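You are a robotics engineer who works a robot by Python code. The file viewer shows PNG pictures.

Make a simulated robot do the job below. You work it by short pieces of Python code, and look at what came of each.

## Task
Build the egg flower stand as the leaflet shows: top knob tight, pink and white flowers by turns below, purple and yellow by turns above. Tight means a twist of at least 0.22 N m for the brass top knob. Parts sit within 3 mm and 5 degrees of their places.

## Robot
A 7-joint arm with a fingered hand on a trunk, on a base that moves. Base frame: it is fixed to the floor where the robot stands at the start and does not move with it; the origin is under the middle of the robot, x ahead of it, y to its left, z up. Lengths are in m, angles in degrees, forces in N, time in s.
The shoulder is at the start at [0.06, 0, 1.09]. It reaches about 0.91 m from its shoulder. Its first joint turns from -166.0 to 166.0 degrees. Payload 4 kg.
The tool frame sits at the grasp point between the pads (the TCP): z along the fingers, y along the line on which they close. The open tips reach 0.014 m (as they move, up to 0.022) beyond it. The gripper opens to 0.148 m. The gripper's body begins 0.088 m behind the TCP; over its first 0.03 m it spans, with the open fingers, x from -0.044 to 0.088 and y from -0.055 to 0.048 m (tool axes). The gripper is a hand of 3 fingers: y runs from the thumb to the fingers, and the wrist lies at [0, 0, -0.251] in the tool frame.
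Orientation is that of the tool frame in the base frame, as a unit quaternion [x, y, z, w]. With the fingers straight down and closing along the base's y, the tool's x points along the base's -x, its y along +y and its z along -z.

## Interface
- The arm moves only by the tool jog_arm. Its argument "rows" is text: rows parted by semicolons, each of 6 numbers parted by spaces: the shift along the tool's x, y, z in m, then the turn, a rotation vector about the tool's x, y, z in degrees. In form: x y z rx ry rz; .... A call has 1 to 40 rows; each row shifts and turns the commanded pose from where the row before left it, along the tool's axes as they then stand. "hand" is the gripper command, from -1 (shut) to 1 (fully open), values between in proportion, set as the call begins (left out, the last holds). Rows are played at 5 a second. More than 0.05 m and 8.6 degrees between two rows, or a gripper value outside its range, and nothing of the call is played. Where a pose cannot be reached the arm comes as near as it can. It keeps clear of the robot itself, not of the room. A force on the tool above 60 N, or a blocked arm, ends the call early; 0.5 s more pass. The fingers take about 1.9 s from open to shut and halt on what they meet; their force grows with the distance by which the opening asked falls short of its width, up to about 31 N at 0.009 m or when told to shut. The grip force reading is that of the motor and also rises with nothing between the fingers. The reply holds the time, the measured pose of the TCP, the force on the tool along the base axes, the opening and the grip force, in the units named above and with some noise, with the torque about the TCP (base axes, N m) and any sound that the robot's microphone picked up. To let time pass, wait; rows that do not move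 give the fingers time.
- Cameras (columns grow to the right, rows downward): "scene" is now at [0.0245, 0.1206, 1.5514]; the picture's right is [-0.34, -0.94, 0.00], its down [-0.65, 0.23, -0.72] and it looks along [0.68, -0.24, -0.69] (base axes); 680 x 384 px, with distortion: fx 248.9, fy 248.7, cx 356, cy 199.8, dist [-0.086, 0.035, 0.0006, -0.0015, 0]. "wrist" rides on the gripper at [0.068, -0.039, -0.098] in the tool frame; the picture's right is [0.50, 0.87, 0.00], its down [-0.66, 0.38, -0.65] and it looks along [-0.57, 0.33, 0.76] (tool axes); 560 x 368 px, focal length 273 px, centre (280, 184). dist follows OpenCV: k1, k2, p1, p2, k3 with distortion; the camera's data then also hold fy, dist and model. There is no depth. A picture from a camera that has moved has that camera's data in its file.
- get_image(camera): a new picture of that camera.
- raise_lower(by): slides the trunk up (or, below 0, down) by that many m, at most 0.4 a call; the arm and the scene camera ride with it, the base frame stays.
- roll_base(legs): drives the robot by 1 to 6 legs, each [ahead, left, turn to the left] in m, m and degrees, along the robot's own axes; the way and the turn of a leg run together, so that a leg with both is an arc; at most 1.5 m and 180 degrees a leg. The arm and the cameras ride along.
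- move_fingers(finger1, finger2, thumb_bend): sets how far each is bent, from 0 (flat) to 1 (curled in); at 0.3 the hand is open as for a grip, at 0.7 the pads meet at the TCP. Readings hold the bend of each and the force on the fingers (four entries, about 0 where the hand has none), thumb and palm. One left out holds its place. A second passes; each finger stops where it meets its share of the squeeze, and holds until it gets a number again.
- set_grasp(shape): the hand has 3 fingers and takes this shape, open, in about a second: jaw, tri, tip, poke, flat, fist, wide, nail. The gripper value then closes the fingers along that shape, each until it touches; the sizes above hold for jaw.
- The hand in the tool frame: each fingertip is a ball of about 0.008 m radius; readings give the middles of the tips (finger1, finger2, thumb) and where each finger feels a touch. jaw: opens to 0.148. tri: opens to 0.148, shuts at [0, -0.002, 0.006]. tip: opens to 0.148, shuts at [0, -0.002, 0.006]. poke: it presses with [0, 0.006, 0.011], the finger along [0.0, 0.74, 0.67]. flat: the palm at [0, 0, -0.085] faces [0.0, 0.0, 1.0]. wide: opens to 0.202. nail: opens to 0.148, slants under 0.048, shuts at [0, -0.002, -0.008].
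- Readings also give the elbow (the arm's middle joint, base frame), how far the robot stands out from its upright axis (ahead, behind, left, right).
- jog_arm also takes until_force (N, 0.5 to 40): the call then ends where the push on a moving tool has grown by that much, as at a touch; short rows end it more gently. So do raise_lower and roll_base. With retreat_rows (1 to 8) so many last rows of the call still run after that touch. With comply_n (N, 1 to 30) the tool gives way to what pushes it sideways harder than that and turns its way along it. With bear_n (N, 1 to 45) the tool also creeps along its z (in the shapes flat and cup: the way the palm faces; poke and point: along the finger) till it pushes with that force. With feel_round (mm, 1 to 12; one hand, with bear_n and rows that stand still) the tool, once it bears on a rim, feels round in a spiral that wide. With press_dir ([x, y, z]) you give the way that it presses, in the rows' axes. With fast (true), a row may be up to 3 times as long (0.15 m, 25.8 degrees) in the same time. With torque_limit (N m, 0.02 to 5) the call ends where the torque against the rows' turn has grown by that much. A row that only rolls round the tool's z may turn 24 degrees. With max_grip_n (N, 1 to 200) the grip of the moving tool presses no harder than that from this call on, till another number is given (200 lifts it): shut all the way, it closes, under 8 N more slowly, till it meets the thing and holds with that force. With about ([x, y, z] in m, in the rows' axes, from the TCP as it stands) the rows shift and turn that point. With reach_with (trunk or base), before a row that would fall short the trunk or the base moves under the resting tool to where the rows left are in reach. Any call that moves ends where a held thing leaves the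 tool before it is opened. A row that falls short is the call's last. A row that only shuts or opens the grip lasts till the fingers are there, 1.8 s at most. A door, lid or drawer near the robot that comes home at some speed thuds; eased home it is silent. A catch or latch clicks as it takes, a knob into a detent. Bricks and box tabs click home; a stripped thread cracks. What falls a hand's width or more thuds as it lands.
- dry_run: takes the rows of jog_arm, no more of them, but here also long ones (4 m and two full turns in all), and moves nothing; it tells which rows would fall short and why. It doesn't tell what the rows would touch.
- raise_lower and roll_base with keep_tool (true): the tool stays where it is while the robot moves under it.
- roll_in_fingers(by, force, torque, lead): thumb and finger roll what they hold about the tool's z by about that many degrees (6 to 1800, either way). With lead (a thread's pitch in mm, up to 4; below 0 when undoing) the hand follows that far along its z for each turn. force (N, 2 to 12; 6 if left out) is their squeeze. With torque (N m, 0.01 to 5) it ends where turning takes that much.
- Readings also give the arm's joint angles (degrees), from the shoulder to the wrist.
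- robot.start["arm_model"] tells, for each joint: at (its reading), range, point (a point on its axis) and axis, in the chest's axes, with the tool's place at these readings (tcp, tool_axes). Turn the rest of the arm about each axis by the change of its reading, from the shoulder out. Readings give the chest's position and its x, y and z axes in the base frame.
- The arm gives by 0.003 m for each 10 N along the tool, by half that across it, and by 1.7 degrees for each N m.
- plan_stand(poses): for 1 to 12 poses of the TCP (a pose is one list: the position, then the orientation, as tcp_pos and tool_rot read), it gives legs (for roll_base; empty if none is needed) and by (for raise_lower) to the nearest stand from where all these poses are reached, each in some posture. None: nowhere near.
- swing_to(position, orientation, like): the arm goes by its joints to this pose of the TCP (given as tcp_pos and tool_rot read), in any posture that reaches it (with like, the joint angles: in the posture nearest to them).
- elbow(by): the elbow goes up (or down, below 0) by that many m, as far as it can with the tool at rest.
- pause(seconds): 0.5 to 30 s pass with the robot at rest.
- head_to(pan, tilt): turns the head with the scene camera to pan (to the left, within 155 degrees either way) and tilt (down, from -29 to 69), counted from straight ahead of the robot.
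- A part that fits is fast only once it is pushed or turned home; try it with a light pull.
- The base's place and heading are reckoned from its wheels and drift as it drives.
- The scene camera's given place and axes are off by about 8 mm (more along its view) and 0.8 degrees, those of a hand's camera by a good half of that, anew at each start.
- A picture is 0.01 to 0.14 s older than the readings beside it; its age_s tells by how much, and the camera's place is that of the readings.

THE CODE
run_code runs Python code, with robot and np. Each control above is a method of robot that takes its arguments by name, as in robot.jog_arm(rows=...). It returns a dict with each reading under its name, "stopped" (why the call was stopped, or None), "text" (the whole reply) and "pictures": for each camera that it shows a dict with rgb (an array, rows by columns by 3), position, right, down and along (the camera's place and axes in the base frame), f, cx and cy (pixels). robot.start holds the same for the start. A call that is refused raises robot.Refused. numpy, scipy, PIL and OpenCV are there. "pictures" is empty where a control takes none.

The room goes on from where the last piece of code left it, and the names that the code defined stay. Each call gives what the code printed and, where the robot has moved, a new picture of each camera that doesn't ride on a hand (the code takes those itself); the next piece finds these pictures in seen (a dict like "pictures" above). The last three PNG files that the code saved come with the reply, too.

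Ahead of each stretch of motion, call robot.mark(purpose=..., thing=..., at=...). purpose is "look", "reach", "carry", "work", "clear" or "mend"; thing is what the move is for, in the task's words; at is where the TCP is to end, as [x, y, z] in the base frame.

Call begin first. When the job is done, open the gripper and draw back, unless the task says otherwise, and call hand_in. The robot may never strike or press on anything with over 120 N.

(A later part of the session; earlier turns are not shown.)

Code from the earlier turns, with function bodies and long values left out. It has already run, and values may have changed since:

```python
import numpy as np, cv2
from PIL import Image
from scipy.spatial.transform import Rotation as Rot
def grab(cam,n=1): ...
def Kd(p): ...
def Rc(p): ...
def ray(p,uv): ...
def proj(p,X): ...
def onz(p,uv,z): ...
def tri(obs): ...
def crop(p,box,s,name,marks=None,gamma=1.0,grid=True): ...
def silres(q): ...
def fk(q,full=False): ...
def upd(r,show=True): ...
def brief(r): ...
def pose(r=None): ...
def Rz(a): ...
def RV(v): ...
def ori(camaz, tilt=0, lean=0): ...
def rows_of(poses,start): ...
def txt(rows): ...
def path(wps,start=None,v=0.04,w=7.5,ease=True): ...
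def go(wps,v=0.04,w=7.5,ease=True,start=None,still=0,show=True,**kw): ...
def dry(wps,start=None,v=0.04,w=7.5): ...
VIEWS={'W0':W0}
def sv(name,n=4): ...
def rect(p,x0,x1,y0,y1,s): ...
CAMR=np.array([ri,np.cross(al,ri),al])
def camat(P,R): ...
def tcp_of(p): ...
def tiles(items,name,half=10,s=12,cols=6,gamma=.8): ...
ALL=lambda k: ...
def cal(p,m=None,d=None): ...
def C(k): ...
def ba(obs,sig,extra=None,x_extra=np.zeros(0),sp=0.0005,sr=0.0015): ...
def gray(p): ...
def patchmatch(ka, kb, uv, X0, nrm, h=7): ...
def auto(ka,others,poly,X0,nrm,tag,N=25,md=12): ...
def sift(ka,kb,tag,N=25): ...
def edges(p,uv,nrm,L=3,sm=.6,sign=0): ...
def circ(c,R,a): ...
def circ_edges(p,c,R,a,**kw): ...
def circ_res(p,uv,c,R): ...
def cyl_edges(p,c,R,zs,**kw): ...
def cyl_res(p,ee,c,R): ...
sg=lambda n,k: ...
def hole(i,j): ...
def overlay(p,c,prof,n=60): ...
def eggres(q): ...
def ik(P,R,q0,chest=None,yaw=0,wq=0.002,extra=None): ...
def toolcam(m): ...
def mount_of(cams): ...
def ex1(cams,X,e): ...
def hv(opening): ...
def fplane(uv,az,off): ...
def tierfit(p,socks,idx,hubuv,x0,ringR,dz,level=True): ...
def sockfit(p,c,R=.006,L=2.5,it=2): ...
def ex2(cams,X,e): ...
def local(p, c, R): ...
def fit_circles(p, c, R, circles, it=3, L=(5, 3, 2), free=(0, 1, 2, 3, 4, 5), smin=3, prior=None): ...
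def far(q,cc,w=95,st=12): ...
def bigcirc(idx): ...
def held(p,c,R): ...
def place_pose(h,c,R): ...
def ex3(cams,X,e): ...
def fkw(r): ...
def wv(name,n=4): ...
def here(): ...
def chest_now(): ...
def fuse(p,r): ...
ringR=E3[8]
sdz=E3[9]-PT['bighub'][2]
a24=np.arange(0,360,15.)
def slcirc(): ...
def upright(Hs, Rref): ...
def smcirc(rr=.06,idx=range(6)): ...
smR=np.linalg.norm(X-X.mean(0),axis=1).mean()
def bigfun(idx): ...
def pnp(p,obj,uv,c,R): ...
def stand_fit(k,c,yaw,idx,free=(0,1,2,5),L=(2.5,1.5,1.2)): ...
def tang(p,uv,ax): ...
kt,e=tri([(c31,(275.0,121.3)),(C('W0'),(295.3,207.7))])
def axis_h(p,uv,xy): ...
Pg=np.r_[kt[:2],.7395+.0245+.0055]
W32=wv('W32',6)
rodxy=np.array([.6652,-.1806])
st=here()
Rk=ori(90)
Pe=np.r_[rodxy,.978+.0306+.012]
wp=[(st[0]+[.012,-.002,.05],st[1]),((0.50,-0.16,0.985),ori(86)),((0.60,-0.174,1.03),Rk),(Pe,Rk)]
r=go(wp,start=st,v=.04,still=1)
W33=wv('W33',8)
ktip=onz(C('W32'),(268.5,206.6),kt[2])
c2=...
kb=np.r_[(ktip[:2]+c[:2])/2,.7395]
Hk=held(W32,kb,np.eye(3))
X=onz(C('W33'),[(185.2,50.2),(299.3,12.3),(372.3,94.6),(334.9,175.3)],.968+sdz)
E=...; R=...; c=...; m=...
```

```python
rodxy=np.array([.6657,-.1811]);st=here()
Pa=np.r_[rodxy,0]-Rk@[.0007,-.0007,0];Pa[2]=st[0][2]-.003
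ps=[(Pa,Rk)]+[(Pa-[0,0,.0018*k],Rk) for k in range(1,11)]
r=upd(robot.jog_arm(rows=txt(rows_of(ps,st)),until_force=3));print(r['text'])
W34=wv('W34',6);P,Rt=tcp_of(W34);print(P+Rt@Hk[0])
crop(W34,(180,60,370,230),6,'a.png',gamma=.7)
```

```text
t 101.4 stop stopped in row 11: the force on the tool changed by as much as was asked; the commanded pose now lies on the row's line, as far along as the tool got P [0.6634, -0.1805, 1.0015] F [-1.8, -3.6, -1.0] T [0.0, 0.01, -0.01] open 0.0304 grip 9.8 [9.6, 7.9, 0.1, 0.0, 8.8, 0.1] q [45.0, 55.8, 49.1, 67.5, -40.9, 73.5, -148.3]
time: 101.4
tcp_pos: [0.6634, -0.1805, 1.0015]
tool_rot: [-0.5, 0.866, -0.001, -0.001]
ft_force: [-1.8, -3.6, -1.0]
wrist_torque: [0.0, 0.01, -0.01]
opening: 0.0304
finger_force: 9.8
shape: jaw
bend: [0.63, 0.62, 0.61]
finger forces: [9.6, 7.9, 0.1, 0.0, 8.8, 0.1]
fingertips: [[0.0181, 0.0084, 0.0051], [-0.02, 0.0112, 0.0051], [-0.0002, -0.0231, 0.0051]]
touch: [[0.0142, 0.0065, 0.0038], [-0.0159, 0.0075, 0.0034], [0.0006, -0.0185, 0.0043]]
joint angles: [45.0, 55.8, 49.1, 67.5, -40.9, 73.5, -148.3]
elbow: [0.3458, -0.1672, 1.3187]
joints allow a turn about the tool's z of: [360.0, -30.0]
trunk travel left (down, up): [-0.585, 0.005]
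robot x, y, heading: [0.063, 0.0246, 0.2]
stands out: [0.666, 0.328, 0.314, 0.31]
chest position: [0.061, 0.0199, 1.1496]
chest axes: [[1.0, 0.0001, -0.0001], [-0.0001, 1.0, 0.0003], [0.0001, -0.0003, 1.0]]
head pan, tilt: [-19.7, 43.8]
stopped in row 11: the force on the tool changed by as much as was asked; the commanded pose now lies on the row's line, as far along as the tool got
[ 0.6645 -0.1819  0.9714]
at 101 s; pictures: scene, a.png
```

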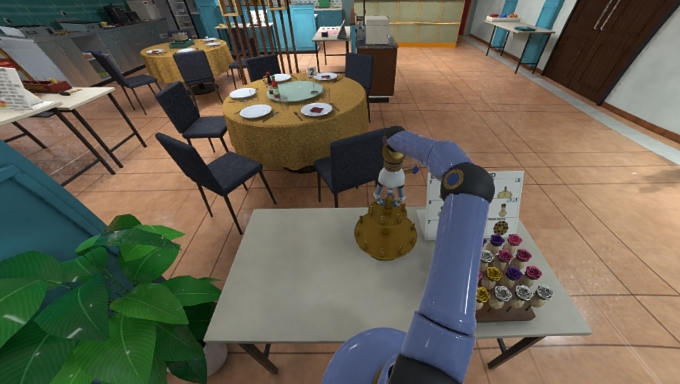

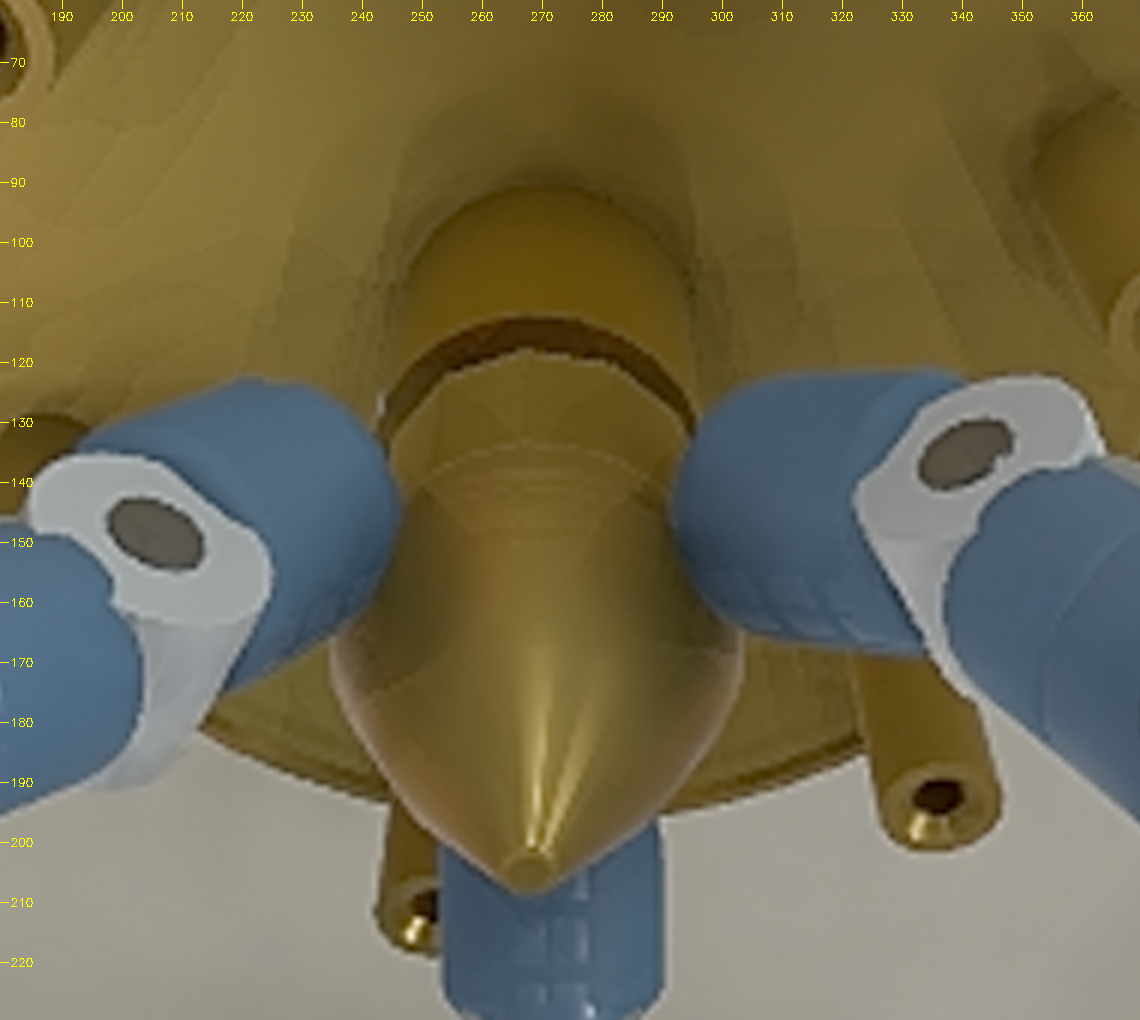

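```python
robot.mark(purpose='work',thing='top knob',at=[0.665,-0.182,0.999])
st=here()
r=go([(st[0]+[-.0003,-.0009,-.0005],st[1])],start=st,ease=False,still=2,max_grip_n=16);print(r.get('mean force'))
rows=[[0,0,0,0,0,a] for a in [8,14]+[20]*15+[14,8]]
try:
    r=upd(robot.jog_arm(rows=txt(rows),bear_n=2,torque_limit=0.15,about=[0.0007,-0.0007,0]));print(r['text'])
except robot.Refused as ex: print('refused',ex)
W35=wv('W35',6);P,Rt=tcp_of(W35);print(P+Rt@Hk[0])
crop(W35,(180,60,370,230),6,'a.png',gamma=.7)
```

```text
t 102.1 stop None P [0.6634, -0.1806, 1.0013] F [-1.5, -0.7, -2.7] T [-0.05, 0.0, 0.01] open 0.0299 grip 15.8 [12.8, 13.3, 0.0, 0.0, 12.9, 0.0] q [45.1, 55.9, 49.1, 67.5, -40.9, 73.5, -148.4]
   err mm [-0.5506  1.1139 -0.2253] deg [ 0.1059 -0.0932  0.1419]
[-1.41, -1.51, -1.47]
t 106.4 stop None P [0.6635, -0.1819, 1.0006] F [0.2, -1.3, -0.7] T [0.01, -0.01, 0.03] open 0.0309 grip 16.4 [13.7, 14.5, 0.1, 0.0, 15.5, 0.1] q [6.1, 49.5, -26.4, 67.7, 21.4, 67.4, 161.8]
time: 106.4
tcp_pos: [0.6635, -0.1819, 1.0006]
tool_rot: [-0.615, 0.789, -0.001, 0.0]
ft_force: [0.2, -1.3, -0.7]
wrist_torque: [0.01, -0.01, 0.03]
opening: 0.0309
finger_force: 16.4
shape: jaw
bend: [0.64, 0.63, 0.61]
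finger forces: [13.7, 14.5, 0.1, 0.0, 15.5, 0.1]
fingertips: [[0.0179, 0.0087, 0.0046], [-0.0198, 0.0095, 0.0044], [-0.0003, -0.0233, 0.0053]]
touch: [[0.0144, 0.0058, 0.0041], [-0.0155, 0.0066, 0.0034], [-0.0002, -0.0183, 0.0034]]
joint angles: [6.1, 49.5, -26.4, 67.7, 21.4, 67.4, 161.8]
elbow: [0.3923, -0.0261, 1.3454]
joints allow a turn about the tool's z of: [20.0, -360.0]
trunk travel left (down, up): [-0.585, 0.005]
robot x, y, heading: [0.063, 0.0246, 0.2]
stands out: [0.67, 0.328, 0.314, 0.306]
chest position: [0.061, 0.0201, 1.1496]
chest axes: [[1.0, 0.0001, 0.0], [-0.0001, 1.0, 0.0002], [0.0, -0.0002, 1.0]]
head pan, tilt: [-19.7, 43.8]
[ 0.6645 -0.1827  0.9694]
at 106 s; pictures: scene, a.png
```

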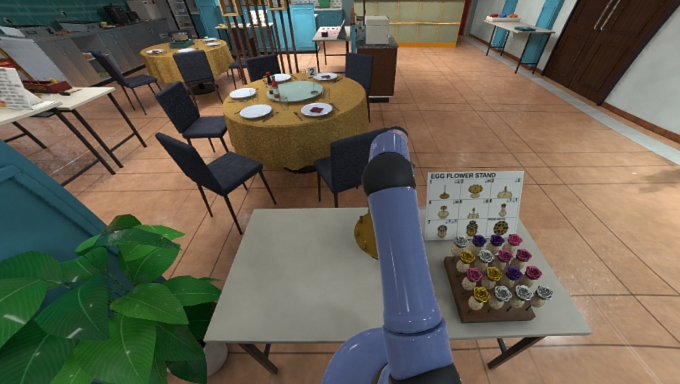

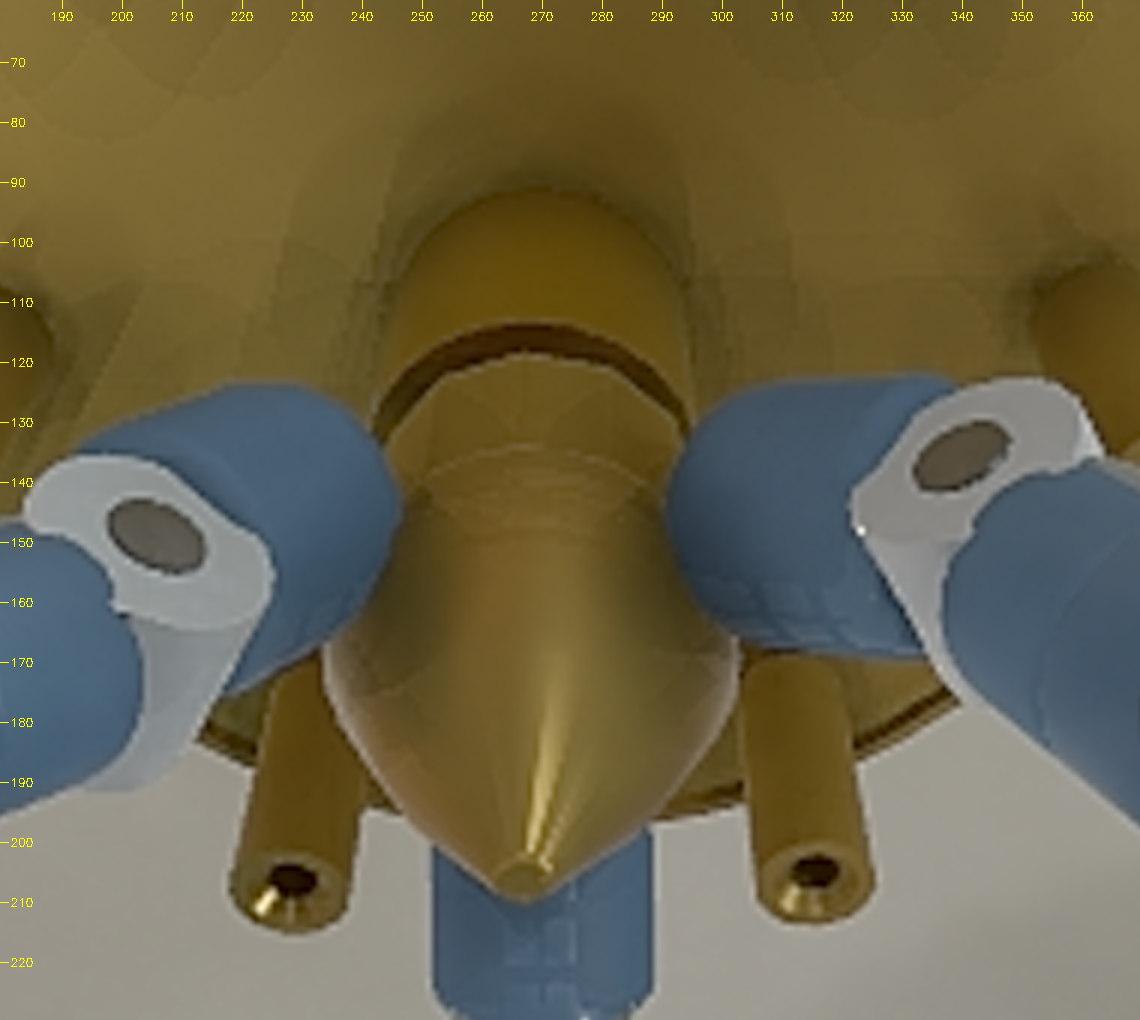

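```python
AB=[0.0007,-0.0009,0]
def stroke(name,back=340,lim=0.15):
    n=int(np.ceil(back/23));rows=[[0]*6]+[[0,0,0,0,0,-back/n]]*n
    upd(robot.jog_arm(rows=txt(rows),hand=hv(.046),about=AB))
    r=upd(robot.jog_arm(rows=txt(np.zeros((3,6))),hand=-1,max_grip_n=16));print(r.get('mean force'),r['fingertips'])
    rows=[[0,0,0,0,0,a] for a in [8,14]+[(back-44)/17]*17+[14,8]]
    r=upd(robot.jog_arm(rows=txt(rows),bear_n=2,torque_limit=lim,about=AB));print(r['text'])
    p=wv(name,6);P,Rt=tcp_of(p);print(P+Rt@Hk[0]);crop(p,(180,60,370,230),6,'a.png',gamma=.7)
    return r
r=stroke('W36')
```

```text
t 110.9 stop None P [0.6641, -0.1807, 0.9994] F [-0.2, 0.2, 1.4] T [0.0, -0.01, -0.02] open 0.0476 grip 0.0 [0.0, 0.1, 0.0, 0.0, 0.0, 0.0] q [42.8, 54.4, 43.8, 67.5, -36.4, 71.7, -146.6]
t 113.4 stop None P [0.6638, -0.1811, 0.9994] F [-2.2, 0.2, 0.9] T [-0.01, 0.0, -0.02] open 0.03 grip 16.3 [13.5, 13.7, 0.0, 0.1, 13.0, 0.0] q [42.7, 54.4, 43.7, 67.5, -36.3, 71.5, -146.3]
[-0.09, 0.02, 0.2] [[0.0173, 0.0097, 0.0049], [-0.0176, 0.0112, 0.005], [0.0001, -0.0218, 0.005]]
t 118.0 stop None P [0.6636, -0.1813, 0.9966] F [0.6, -1.2, 1.7] T [0.01, -0.01, 0.04] open 0.03 grip 15.6 [13.8, 14.0, 0.0, 0.1, 14.2, 0.0] q [4.1, 50.6, -30.2, 68.2, 25.1, 67.3, 159.3]
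time: 118.0
tcp_pos: [0.6636, -0.1813, 0.9966]
tool_rot: [-0.616, 0.788, -0.001, 0.002]
ft_force: [0.6, -1.2, 1.7]
wrist_torque: [0.01, -0.01, 0.04]
opening: 0.03
finger_force: 15.6
shape: jaw
bend: [0.64, 0.64, 0.61]
finger forces: [13.8, 14.0, 0.0, 0.1, 14.2, 0.0]
fingertips: [[0.0156, 0.0117, 0.0046], [-0.0176, 0.0112, 0.005], [0.0001, -0.0218, 0.005]]
touch: [[0.0122, 0.0074, 0.004], [-0.0143, 0.008, 0.0042], [0.0, -0.017, 0.0043]]
joint angles: [4.1, 50.6, -30.2, 68.2, 25.1, 67.3, 159.3]
elbow: [0.3975, -0.0176, 1.3386]
joints allow a turn about the tool's z of: [20.0, -360.0]
trunk travel left (down, up): [-0.585, 0.005]
robot x, y, heading: [0.063, 0.0246, 0.2]
stands out: [0.67, 0.328, 0.315, 0.305]
chest position: [0.0607, 0.0203, 1.1504]
chest axes: [[1.0, 0.0001, 0.0001], [-0.0001, 1.0, -0.0002], [-0.0001, 0.0002, 1.0]]
head pan, tilt: [-19.7, 43.8]
[ 0.6649 -0.1823  0.9654]
at 118 s; pictures: scene, a.png
```

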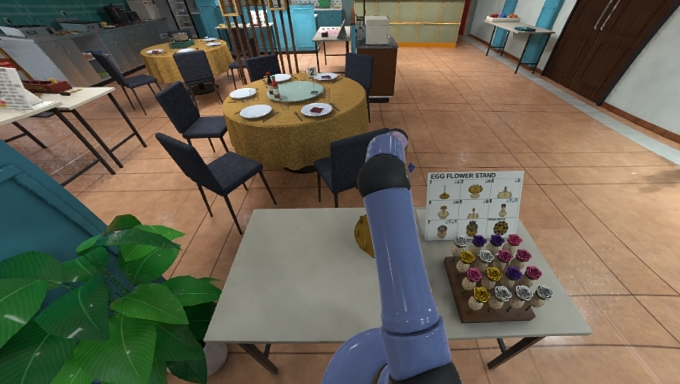

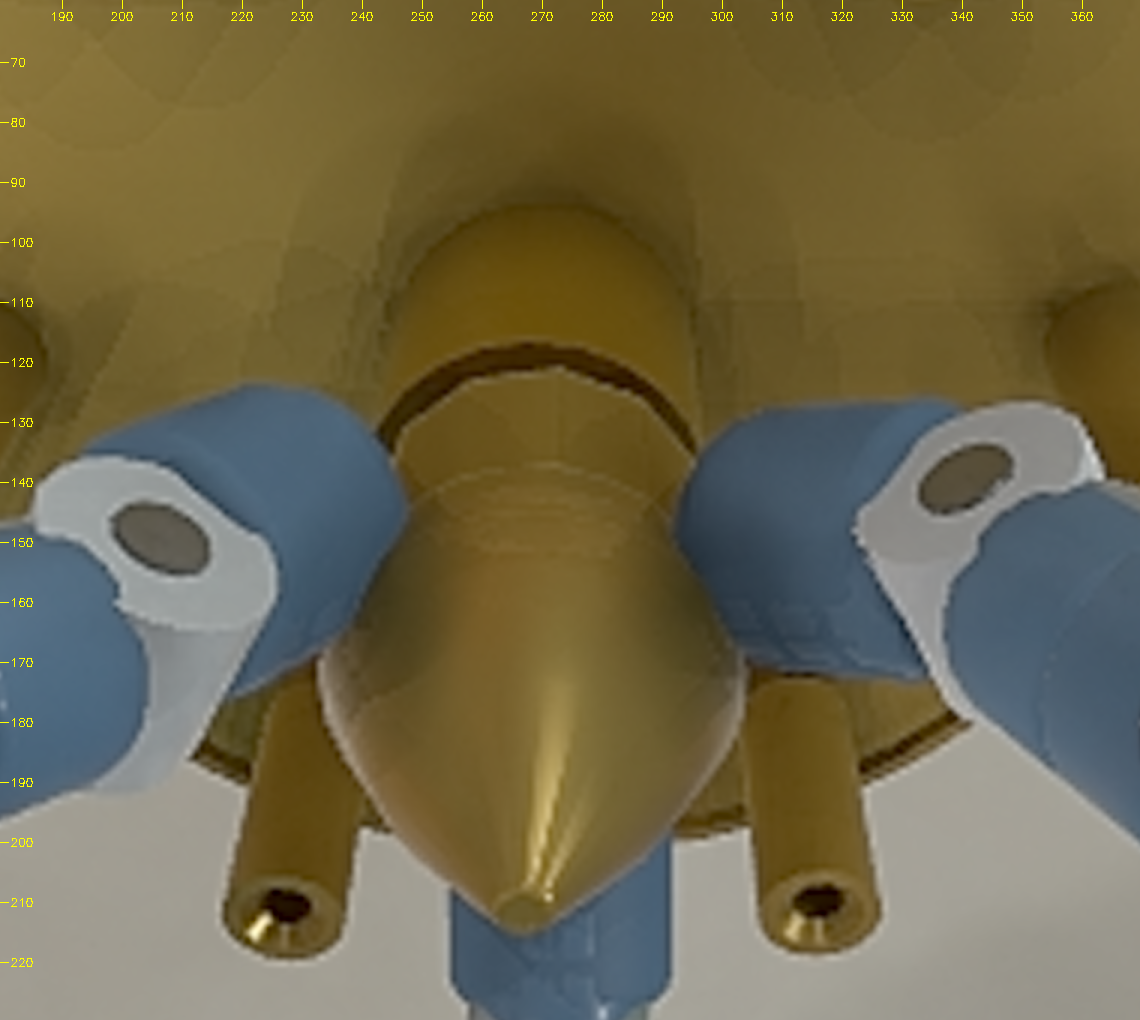

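```python
def stroke(name,back=340,lim=0.15,up=0.0):
    n=int(np.ceil(back/23));rows=[[0,0,-up,0,0,0]]+[[0,0,0,0,0,-back/n]]*n
    upd(robot.jog_arm(rows=txt(rows),hand=hv(.046),about=AB))
    r=upd(robot.jog_arm(rows=txt(np.zeros((3,6))),hand=-1,max_grip_n=18));print(r.get('mean force'),r['fingertips'])
    rows=[[0,0,0,0,0,a] for a in [6]+[(back-12)/27]*27+[6]]
    r=upd(robot.jog_arm(rows=txt(rows),bear_n=1.5,torque_limit=lim,about=AB));print(r['text'])
    p=wv(name,6);P,Rt=tcp_of(p);print(P+Rt@Hk[0]);crop(p,(180,60,370,230),6,'a.png',gamma=.7)
    return r
r=stroke('W37',up=.002)
```

```text
t 122.2 stop None P [0.6651, -0.1806, 0.9952] F [-0.2, -0.1, 0.3] T [0.0, 0.02, 0.04] open 0.046 grip 0.0 [0.0, 0.0, 0.0, 0.0, 0.0, 0.0] q [40.8, 53.3, 39.4, 67.6, -32.9, 70.0, -148.1]
t 124.4 stop None P [0.6648, -0.1805, 0.9959] F [1.6, 0.0, -0.4] T [0.02, -0.05, -0.02] open 0.0276 grip 12.6 [10.2, 10.8, 0.0, 0.0, 11.5, 0.0] q [40.8, 53.3, 39.4, 67.8, -32.9, 69.9, -148.0]
[0.32, -0.32, 0.0] [[0.0165, 0.01, 0.0047], [-0.018, 0.0092, 0.0051], [-0.0006, -0.0215, 0.0063]]
t 130.7 stop None P [0.6655, -0.1815, 0.9936] F [2.2, -1.2, 1.7] T [-0.03, -0.02, 0.01] open 0.0275 grip 17.9 [15.8, 18.0, 0.1, 0.1, 16.9, 0.0] q [2.3, 51.8, -33.8, 68.1, 28.1, 67.8, 157.9]
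time: 130.7
tcp_pos: [0.6655, -0.1815, 0.9936]
tool_rot: [-0.615, 0.788, -0.002, 0.001]
ft_force: [2.2, -1.2, 1.7]
wrist_torque: [-0.03, -0.02, 0.01]
opening: 0.0275
finger_force: 17.9
shape: jaw
bend: [0.64, 0.64, 0.62]
finger forces: [15.8, 18.0, 0.1, 0.1, 16.9, 0.0]
fingertips: [[0.0156, 0.0092, 0.0054], [-0.018, 0.0092, 0.0051], [-0.0001, -0.0202, 0.0053]]
touch: [[0.0124, 0.0075, 0.0038], [-0.0137, 0.0079, 0.0044], [-0.0007, -0.0161, 0.0035]]
joint angles: [2.3, 51.8, -33.8, 68.1, 28.1, 67.8, 157.9]
elbow: [0.4035, -0.0115, 1.3339]
joints allow a turn about the tool's z of: [20.0, -360.0]
trunk travel left (down, up): [-0.586, 0.004]
robot x, y, heading: [0.063, 0.0246, 0.2]
stands out: [0.67, 0.328, 0.315, 0.305]
chest position: [0.061, 0.0201, 1.1509]
chest axes: [[1.0, 0.0001, -0.0003], [-0.0001, 1.0, 0.0], [0.0003, 0.0, 1.0]]
head pan, tilt: [-19.7, 43.8]
[ 0.6665 -0.1827  0.9626]
at 131 s; pictures: scene, a.png
```

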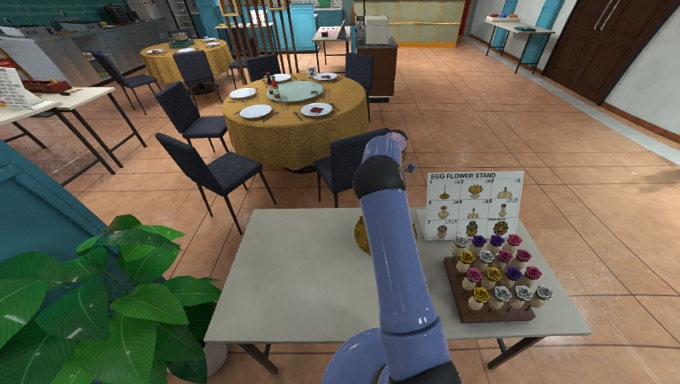

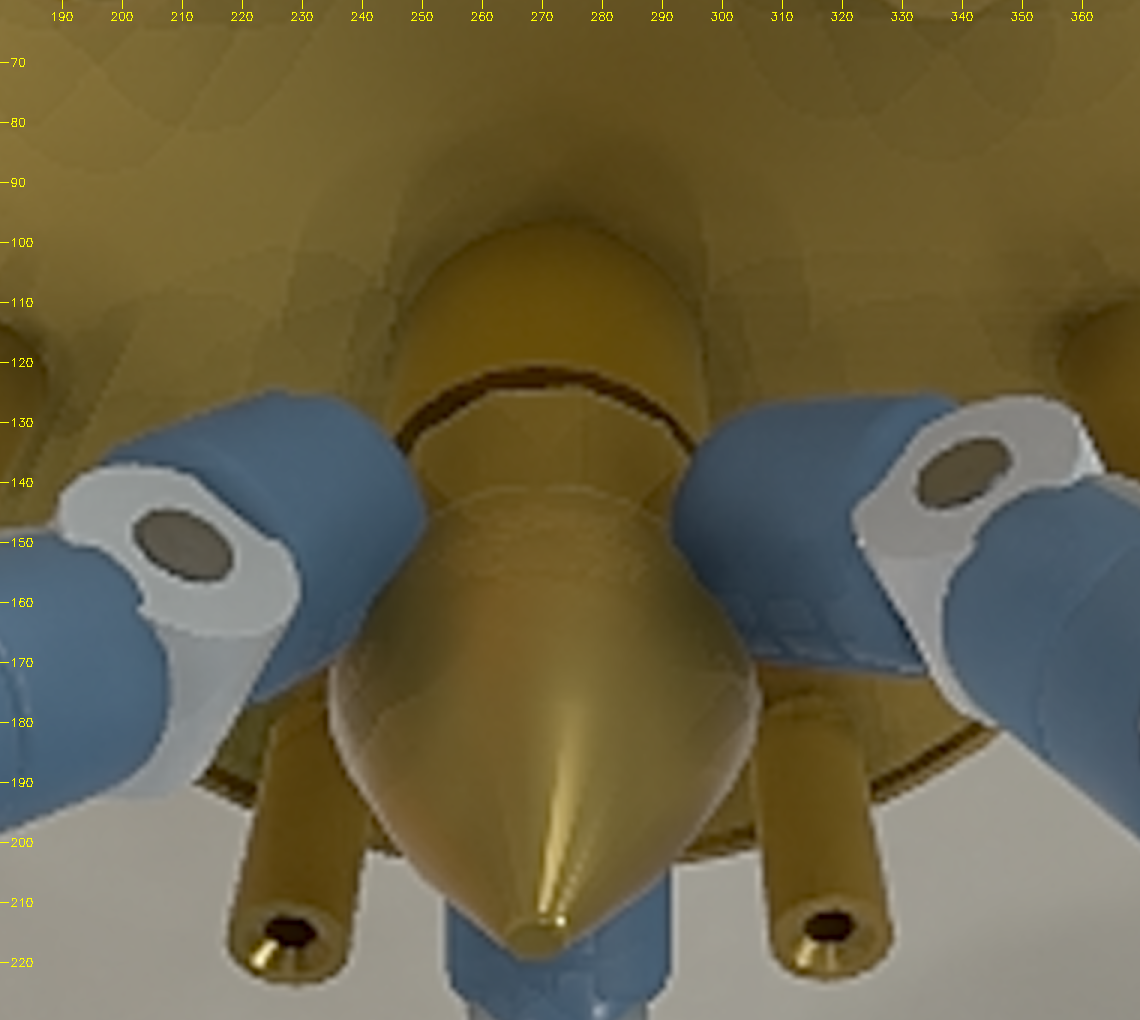

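```python
r=stroke('W38',up=.006)
```

```text
t 134.8 stop None P [0.6632, -0.1803, 0.9969] F [0.2, -0.3, -1.5] T [-0.02, -0.02, 0.01] open 0.0447 grip 0.0 [0.0, 0.0, 0.1, 0.1, 0.1, 0.0] q [38.9, 51.8, 35.2, 68.0, -29.3, 68.8, -149.9]
t 136.4 stop None P [0.6655, -0.1806, 0.9952] F [0.9, -1.6, 0.1] T [0.0, -0.04, 0.02] open 0.0267 grip 17.8 [15.2, 14.9, 0.0, 0.0, 17.8, 0.0] q [38.9, 51.9, 35.1, 68.0, -29.3, 68.6, -149.8]
[0.69, -0.76, -0.09] [[0.0171, 0.0102, 0.0056], [-0.0181, 0.0106, 0.0053], [0.0003, -0.0213, 0.0058]]
t 142.6 stop None P [0.6648, -0.1812, 0.9937] F [-0.3, -0.2, 2.9] T [-0.02, -0.07, 0.04] open 0.0267 grip 18.1 [15.7, 17.0, 0.0, 0.1, 20.0, 0.0] q [0.9, 52.3, -36.7, 68.5, 30.8, 68.2, 156.3]
time: 142.6
tcp_pos: [0.6648, -0.1812, 0.9937]
tool_rot: [-0.616, 0.787, -0.002, 0.003]
ft_force: [-0.3, -0.2, 2.9]
wrist_torque: [-0.02, -0.07, 0.04]
opening: 0.0267
finger_force: 18.1
shape: jaw
bend: [0.64, 0.63, 0.63]
finger forces: [15.7, 17.0, 0.0, 0.1, 20.0, 0.0]
fingertips: [[0.0172, 0.0087, 0.005], [-0.0194, 0.0086, 0.0047], [0.0003, -0.0213, 0.0058]]
touch: [[0.0132, 0.0074, 0.0037], [-0.0143, 0.0069, 0.0036], [-0.0005, -0.0177, 0.005]]
joint angles: [0.9, 52.3, -36.7, 68.5, 30.8, 68.2, 156.3]
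elbow: [0.4027, -0.0057, 1.3334]
joints allow a turn about the tool's z of: [20.0, -360.0]
trunk travel left (down, up): [-0.586, 0.004]
robot x, y, heading: [0.063, 0.0246, 0.2]
stands out: [0.669, 0.328, 0.315, 0.306]
chest position: [0.0604, 0.0204, 1.1509]
chest axes: [[1.0, 0.0001, 0.0003], [-0.0001, 1.0, -0.0002], [-0.0003, 0.0002, 1.0]]
head pan, tilt: [-19.7, 43.8]
[ 0.6654 -0.1822  0.9633]
at 143 s; pictures: scene, a.png
```

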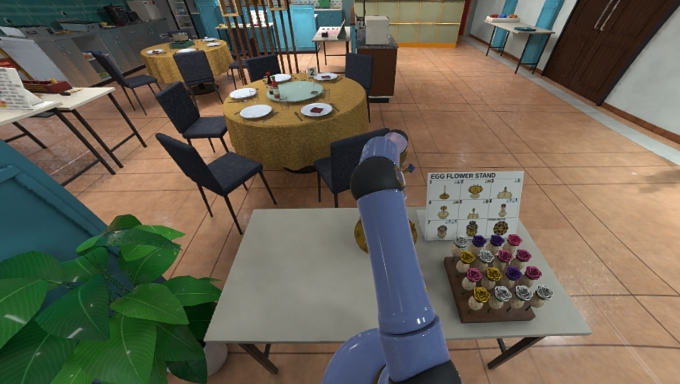

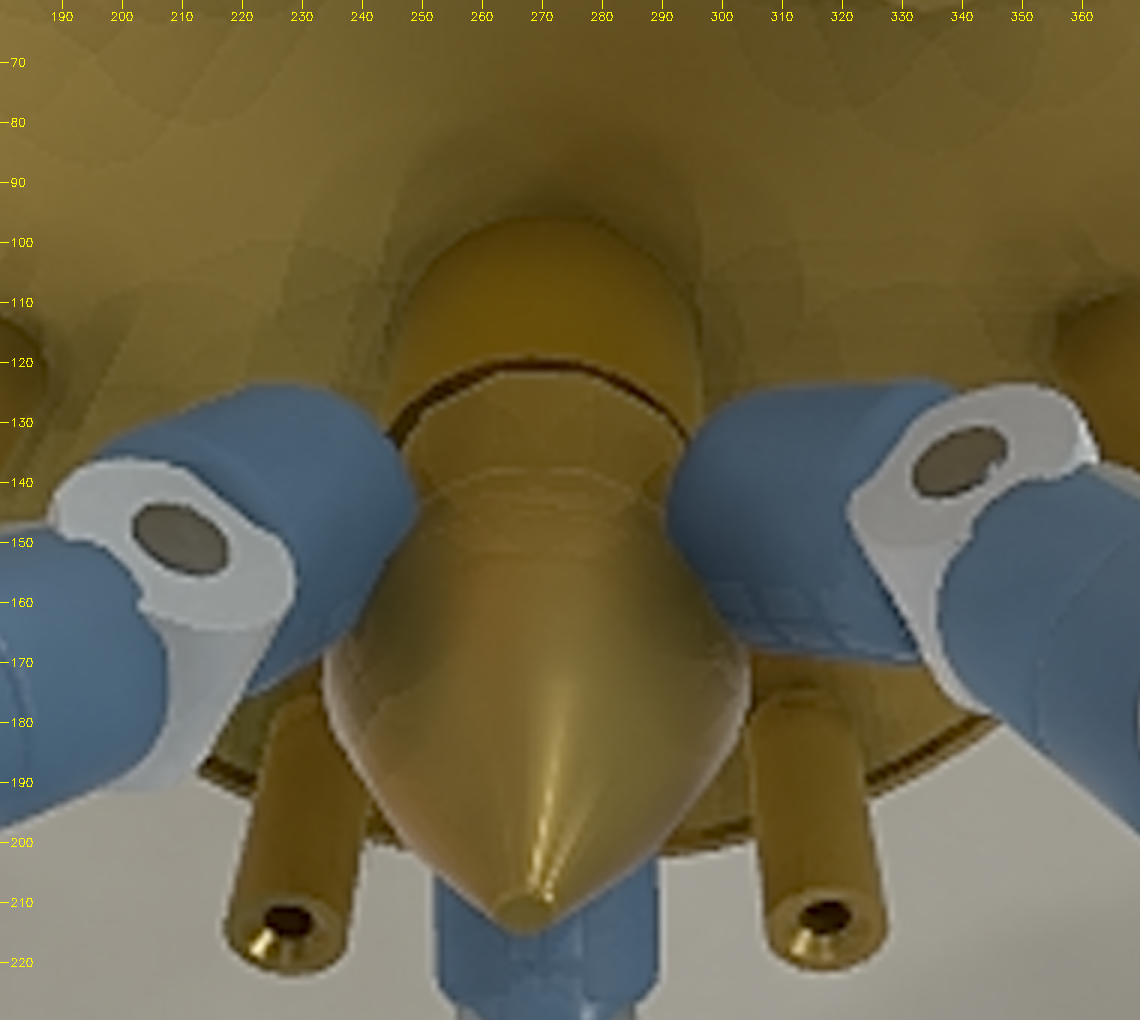

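```python
r=stroke('W39',up=.005)
```

```text
t 146.5 stop None P [0.6647, -0.1813, 0.9984] F [0.3, 0.2, -1.0] T [0.01, 0.03, 0.01] open 0.0462 grip 0.0 [0.1, 0.1, 0.0, 0.0, 0.0, 0.0] q [37.8, 51.4, 33.0, 67.4, -27.3, 68.8, -151.4]
t 148.0 stop None P [0.6642, -0.1812, 0.9972] F [-0.3, 1.2, -0.1] T [0.02, -0.01, 0.02] open 0.028 grip 12.8 [11.0, 12.2, 0.0, 0.0, 11.5, 0.1] q [37.8, 51.4, 33.0, 67.5, -27.3, 68.7, -151.3]
[0.01, 0.3, -0.18] [[0.0188, 0.0098, 0.0061], [-0.0201, 0.0119, 0.0061], [-0.0004, -0.0227, 0.0057]]
t 151.7 stop stopped in row 16: the torque grew by the amount asked; the commanded pose is now the measured one P [0.6672, -0.1797, 0.9957] F [0.7, 2.4, 0.2] T [0.03, 0.02, 0.13] open 0.0288 grip 18.5 [16.7, 18.2, 0.0, 0.0, 17.8, 0.1] q [18.4, 47.8, -3.6, 67.2, 3.2, 65.2, 3.9]
time: 151.7
tcp_pos: [0.6672, -0.1797, 0.9957]
tool_rot: [0.848, 0.53, 0.002, -0.001]
ft_force: [0.7, 2.4, 0.2]
wrist_torque: [0.03, 0.02, 0.13]
opening: 0.0288
finger_force: 18.5
shape: jaw
bend: [0.64, 0.63, 0.62]
finger forces: [16.7, 18.2, 0.0, 0.0, 17.8, 0.1]
fingertips: [[0.0179, 0.0096, 0.0051], [-0.0181, 0.011, 0.0049], [-0.0003, -0.0223, 0.0056]]
touch: [[0.0137, 0.0079, 0.0043], [-0.0145, 0.0086, 0.0056], [-0.0004, -0.0166, 0.0033]]
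joint angles: [18.4, 47.8, -3.6, 67.2, 3.2, 65.2, 3.9]
elbow: [0.3812, -0.0666, 1.3494]
joints allow a turn about the tool's z of: [190.0, -200.0]
trunk travel left (down, up): [-0.586, 0.004]
robot x, y, heading: [0.063, 0.0245, 0.2]
stands out: [0.663, 0.328, 0.315, 0.282]
chest position: [0.0609, 0.0205, 1.1508]
chest axes: [[1.0, 0.0, -0.0002], [0.0, 1.0, -0.0003], [0.0002, 0.0003, 1.0]]
head pan, tilt: [-19.7, 43.8]
stopped in row 16: the torque grew by the amount asked; the commanded pose is now the measured one
[ 0.6663 -0.1789  0.9652]
at 152 s; pictures: scene, a.png
```

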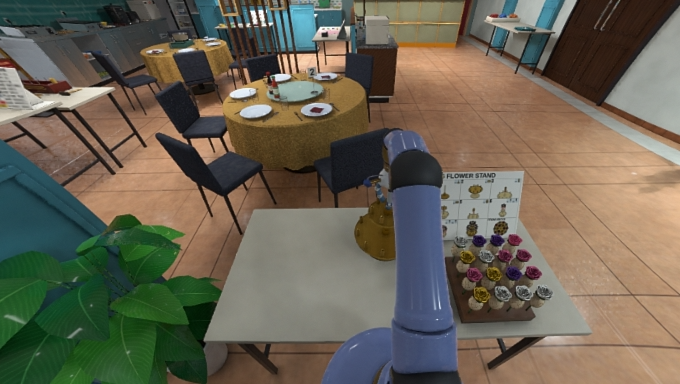

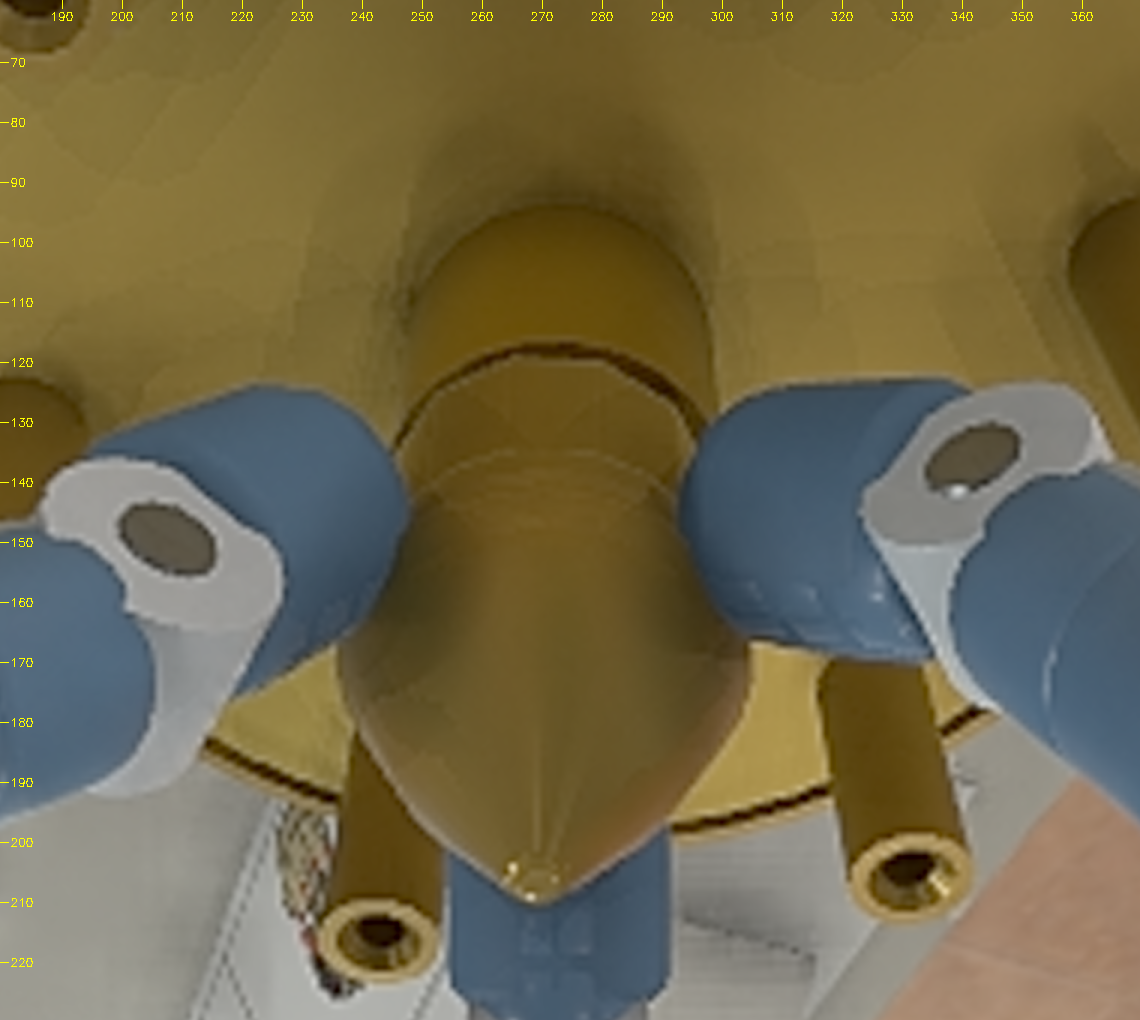

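```python
def upper_pose(k,yaw,c=None):
    c=np.r_[rodxy,.968] if c is None else c
    pp=proj(C(k),circ(c+[0,0,sdz],smR,yaw+60*np.arange(6.)))
    vis=[i for i,u in enumerate(pp) if 8<u[0]<552 and 8<u[1]<300 and not(120<u[1]<195)]
    c,R,E,m=fit_circles(C(k),c,Rz(yaw),[(circ([0,0,sdz],smR,np.array([60.*i]))[0],.0047,a24) for i in vis],free=(0,1,5),L=(3,1.5,1.2));print(k,vis,c,Rot.from_matrix(R).as_rotvec(degrees=True)[2],m);return c,R,E
upper_pose('W39',16.9)
def camaz(R): v=R@CAMR[2];return np.degrees(np.arctan2(v[1],v[0]))
a0=camaz(here()[1])
r=upd(robot.jog_arm(rows=txt([[0]*6]+[[0,0,0,0,0,2.0]]*24),hand=-1,max_grip_n=26,torque_limit=0.18,about=AB));print(r['text'])
W40=wv('W40',6);print('turned',camaz(tcp_of(W40)[1])-a0)
c,R,E=upper_pose('W40',16.9)
crop(W40,(0,0,560,368),2.5,'a.png',gamma=.7,marks=E)
```

```text
W39 [1, 2, 4, 5] [ 0.6655 -0.181   0.968 ] 15.834698527455277 0.1876177198153134
t 154.8 stop stopped in row 7: the torque grew by the amount asked; the commanded pose is now the measured one P [0.6671, -0.1796, 0.9952] F [0.1, 0.2, -0.2] T [-0.03, 0.02, 0.28] open 0.0294 grip 25.6 [23.3, 24.8, 0.0, 0.1, 24.3, 0.0] q [17.1, 47.9, -5.8, 67.3, 4.9, 65.1, 13.1]
time: 154.8
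tcp_pos: [0.6671, -0.1796, 0.9952]
tool_rot: [0.892, 0.453, 0.001, -0.002]
ft_force: [0.1, 0.2, -0.2]
wrist_torque: [-0.03, 0.02, 0.28]
opening: 0.0294
finger_force: 25.6
shape: jaw
bend: [0.64, 0.63, 0.62]
finger forces: [23.3, 24.8, 0.0, 0.1, 24.3, 0.0]
fingertips: [[0.0179, 0.0096, 0.0051], [-0.0181, 0.011, 0.0049], [-0.0004, -0.0205, 0.0041]]
touch: [[0.0129, 0.0078, 0.0045], [-0.0143, 0.0093, 0.0038], [-0.0011, -0.0174, 0.0046]]
joint angles: [17.1, 47.9, -5.8, 67.3, 4.9, 65.1, 13.1]
elbow: [0.3821, -0.0625, 1.3468]
joints allow a turn about the tool's z of: [180.0, -210.0]
trunk travel left (down, up): [-0.586, 0.004]
robot x, y, heading: [0.063, 0.0246, 0.2]
stands out: [0.667, 0.328, 0.315, 0.282]
chest position: [0.0608, 0.0204, 1.1508]
chest axes: [[1.0, 0.0, -0.0001], [0.0, 1.0, -0.0002], [0.0001, 0.0002, 1.0]]
head pan, tilt: [-19.7, 43.8]
stopped in row 7: the torque grew by the amount asked; the commanded pose is now the measured one
turned -10.170527248607414
W40 [0, 1, 2, 4, 5] [ 0.665  -0.1815  0.968 ] 15.615793145610633 0.1927455634088196
at 155 s; pictures: scene, a.png
```

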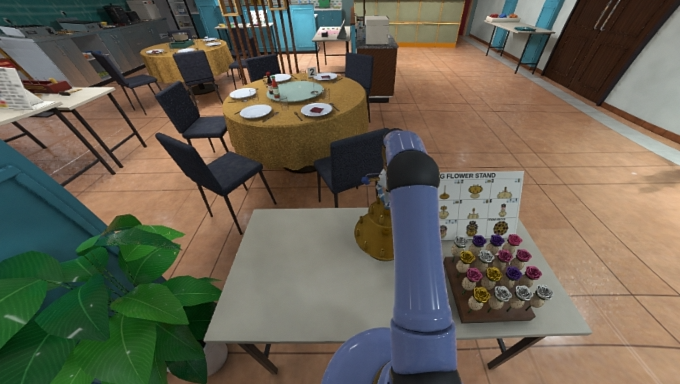

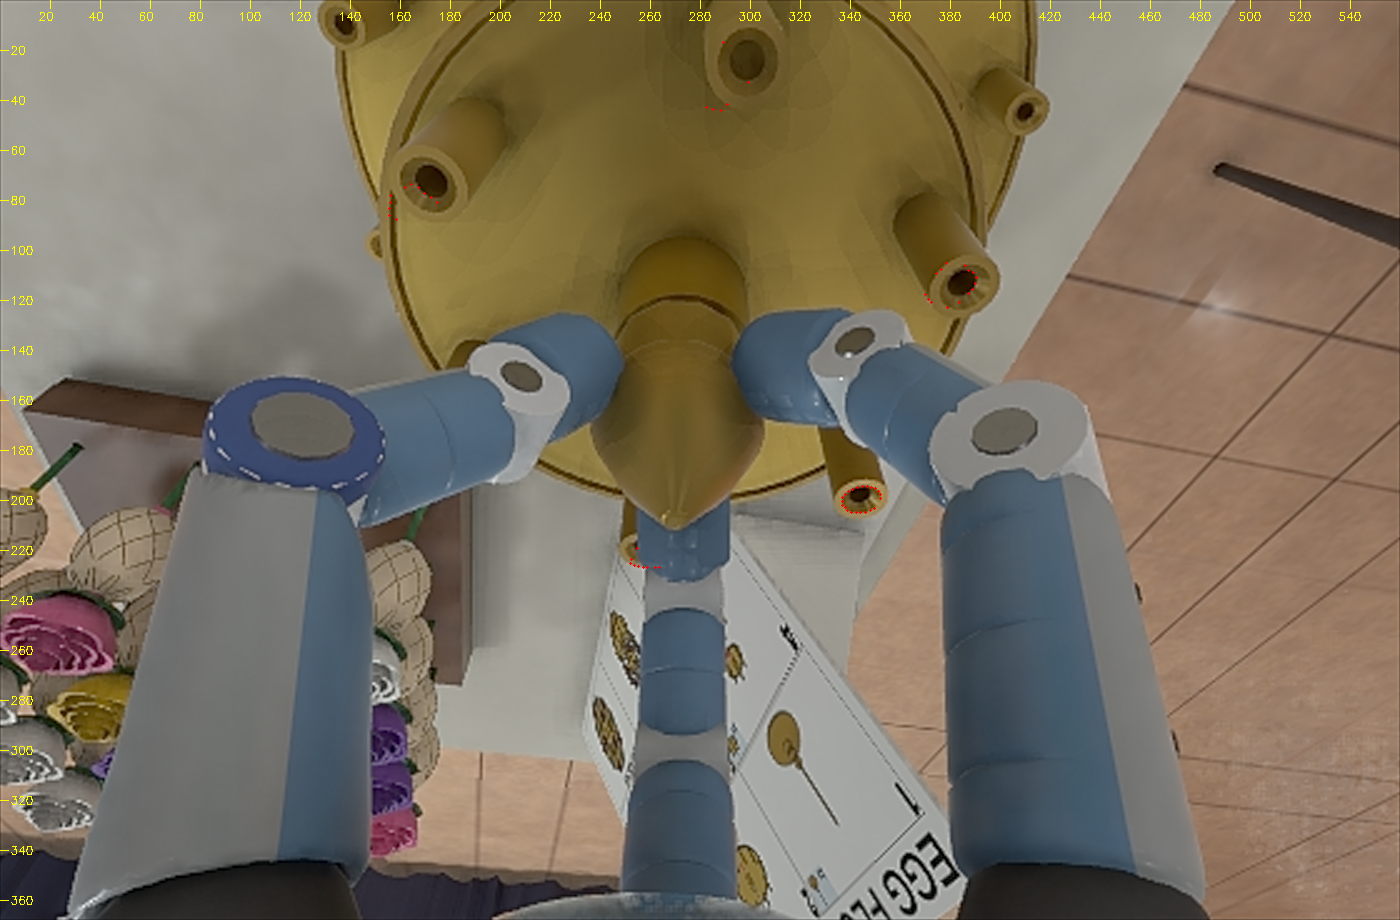

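```python
def angs(k,uv,z):
    X=onz(C(k),np.array(uv,float),z);d=X[:,:2]-rodxy;return np.linalg.norm(d,axis=1).round(4),np.degrees(np.arctan2(d[:,1],d[:,0])).round(1)
print('W40 upper',angs('W40',[(172.3,73.7),(298.6,25.5),(384.8,113.8),(344.2,199.5)],.9717))
print('W40 lower',angs('W40',[(138,10),(410,45)],.852))
print('W39 upper',angs('W39',[(243,216.3),(331.2,205.8)],.9717))
print('W38 upper',angs('W38',[(227.6,214.8),(317.3,214)],.9717))
print('W35 upper',angs('W35',[(228.2,208.3),(315.3,206.7)],.9717))
crop(W39 if 'W39' in globals() else VIEWS['W39'],(0,0,560,368),2.5,'a.png',gamma=.7)
```

```text
W40 upper (array([0.0591, 0.0611, 0.0607, 0.059 ]), array([130.2,  72. ,  14.6, -45.1]))
W40 lower (array([0.1128, 0.1147]), array([149. ,   5.5]))
W39 upper (array([0.0565, 0.0583]), array([-105.8,  -44. ]))
W38 upper (array([0.0588, 0.0586]), array([ 76.6, 137.1]))
W35 upper (array([0.0583, 0.0581]), array([ 76.6, 137.3]))
at 155 s; pictures: a.png
```

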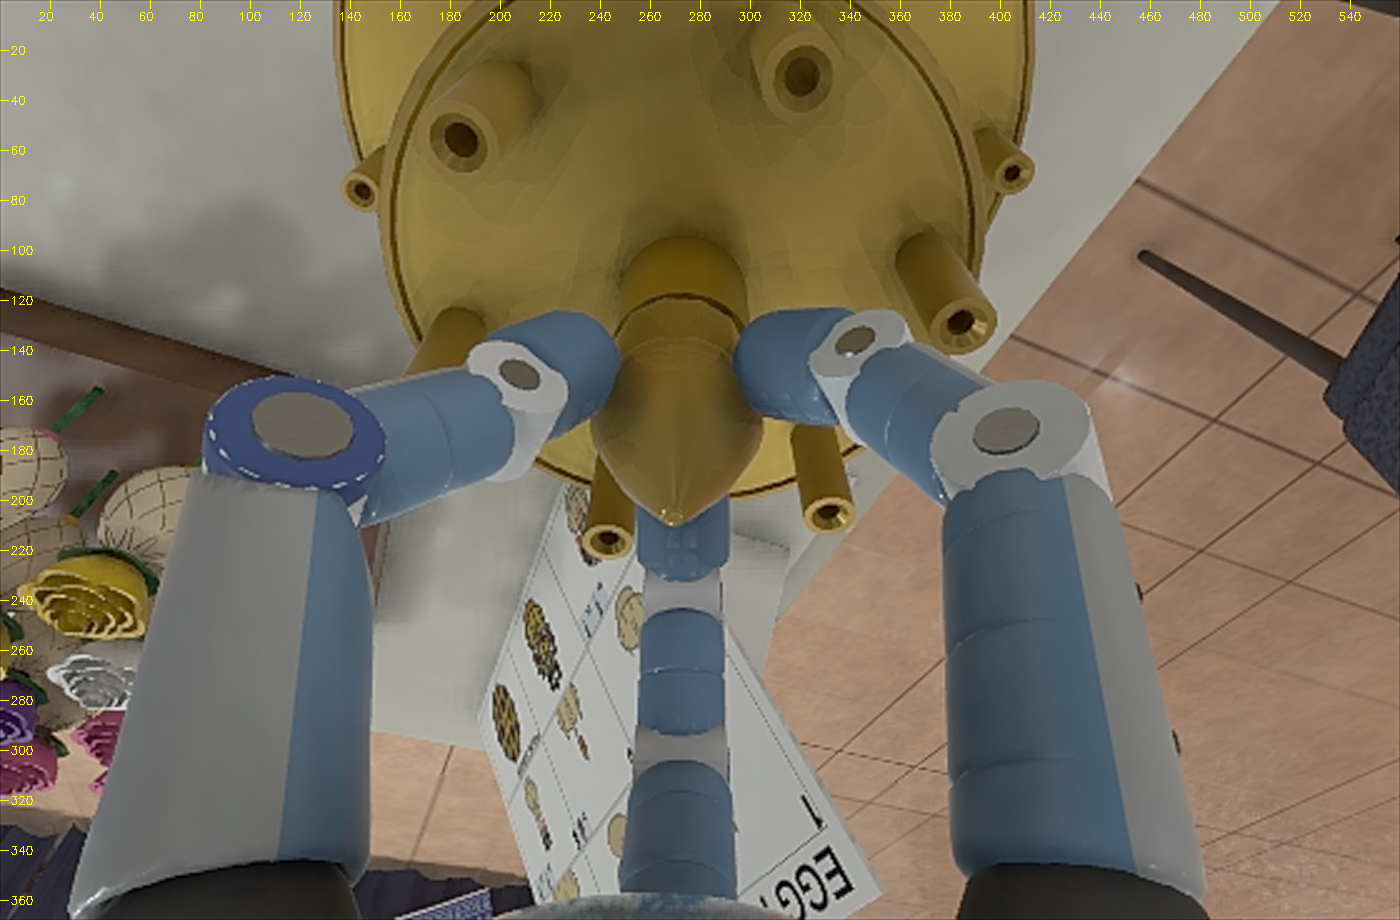

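```python
a0=camaz(here()[1])
r=upd(robot.jog_arm(rows=txt([[0,0,0,0,0,1.5]]*14),torque_limit=0.13,about=AB));print(r['text'])
W41=wv('W41',6);print('turned',camaz(tcp_of(W41)[1])-a0)
crop(W41,(0,0,560,368),2.5,'a.png',gamma=.7,marks=proj(C('W41'),np.r_[circ(np.r_[rodxy,.9717],smR,12.7+60*np.arange(6.)),circ(np.r_[rodxy,.852],ringR,5.4+36*np.arange(10.))]))
```

```text
t 159.2 stop stopped in row 12: the torque grew by the amount asked; the commanded pose is now the measured one P [0.666, -0.1808, 0.9953] F [0.6, 1.4, 0.8] T [0.03, 0.02, 0.39] open 0.0291 grip 26.2 [23.2, 25.8, 0.1, 0.0, 24.2, 0.1] q [15.1, 47.9, -9.2, 67.6, 7.5, 64.9, 27.0]
time: 159.2
tcp_pos: [0.666, -0.1808, 0.9953]
tool_rot: [0.944, 0.329, 0.0, 0.001]
ft_force: [0.6, 1.4, 0.8]
wrist_torque: [0.03, 0.02, 0.39]
opening: 0.0291
finger_force: 26.2
shape: jaw
bend: [0.64, 0.63, 0.62]
finger forces: [23.2, 25.8, 0.1, 0.0, 24.2, 0.1]
fingertips: [[0.017, 0.0101, 0.0054], [-0.0181, 0.011, 0.0049], [-0.0004, -0.0205, 0.0041]]
touch: [[0.0128, 0.0086, 0.0041], [-0.0146, 0.0073, 0.004], [-0.0011, -0.0164, 0.0046]]
joint angles: [15.1, 47.9, -9.2, 67.6, 7.5, 64.9, 27.0]
elbow: [0.3824, -0.0585, 1.3521]
joints allow a turn about the tool's z of: [160.0, -230.0]
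trunk travel left (down, up): [-0.586, 0.004]
robot x, y, heading: [0.063, 0.0246, 0.2]
stands out: [0.669, 0.328, 0.315, 0.282]
chest position: [0.0609, 0.0203, 1.1508]
chest axes: [[1.0, 0.0001, -0.0001], [-0.0001, 1.0, -0.0001], [0.0001, 0.0001, 1.0]]
head pan, tilt: [-19.7, 43.8]
stopped in row 12: the torque grew by the amount asked; the commanded pose is now the measured one
turned -15.089319609905019
at 159 s; pictures: scene, a.png
```

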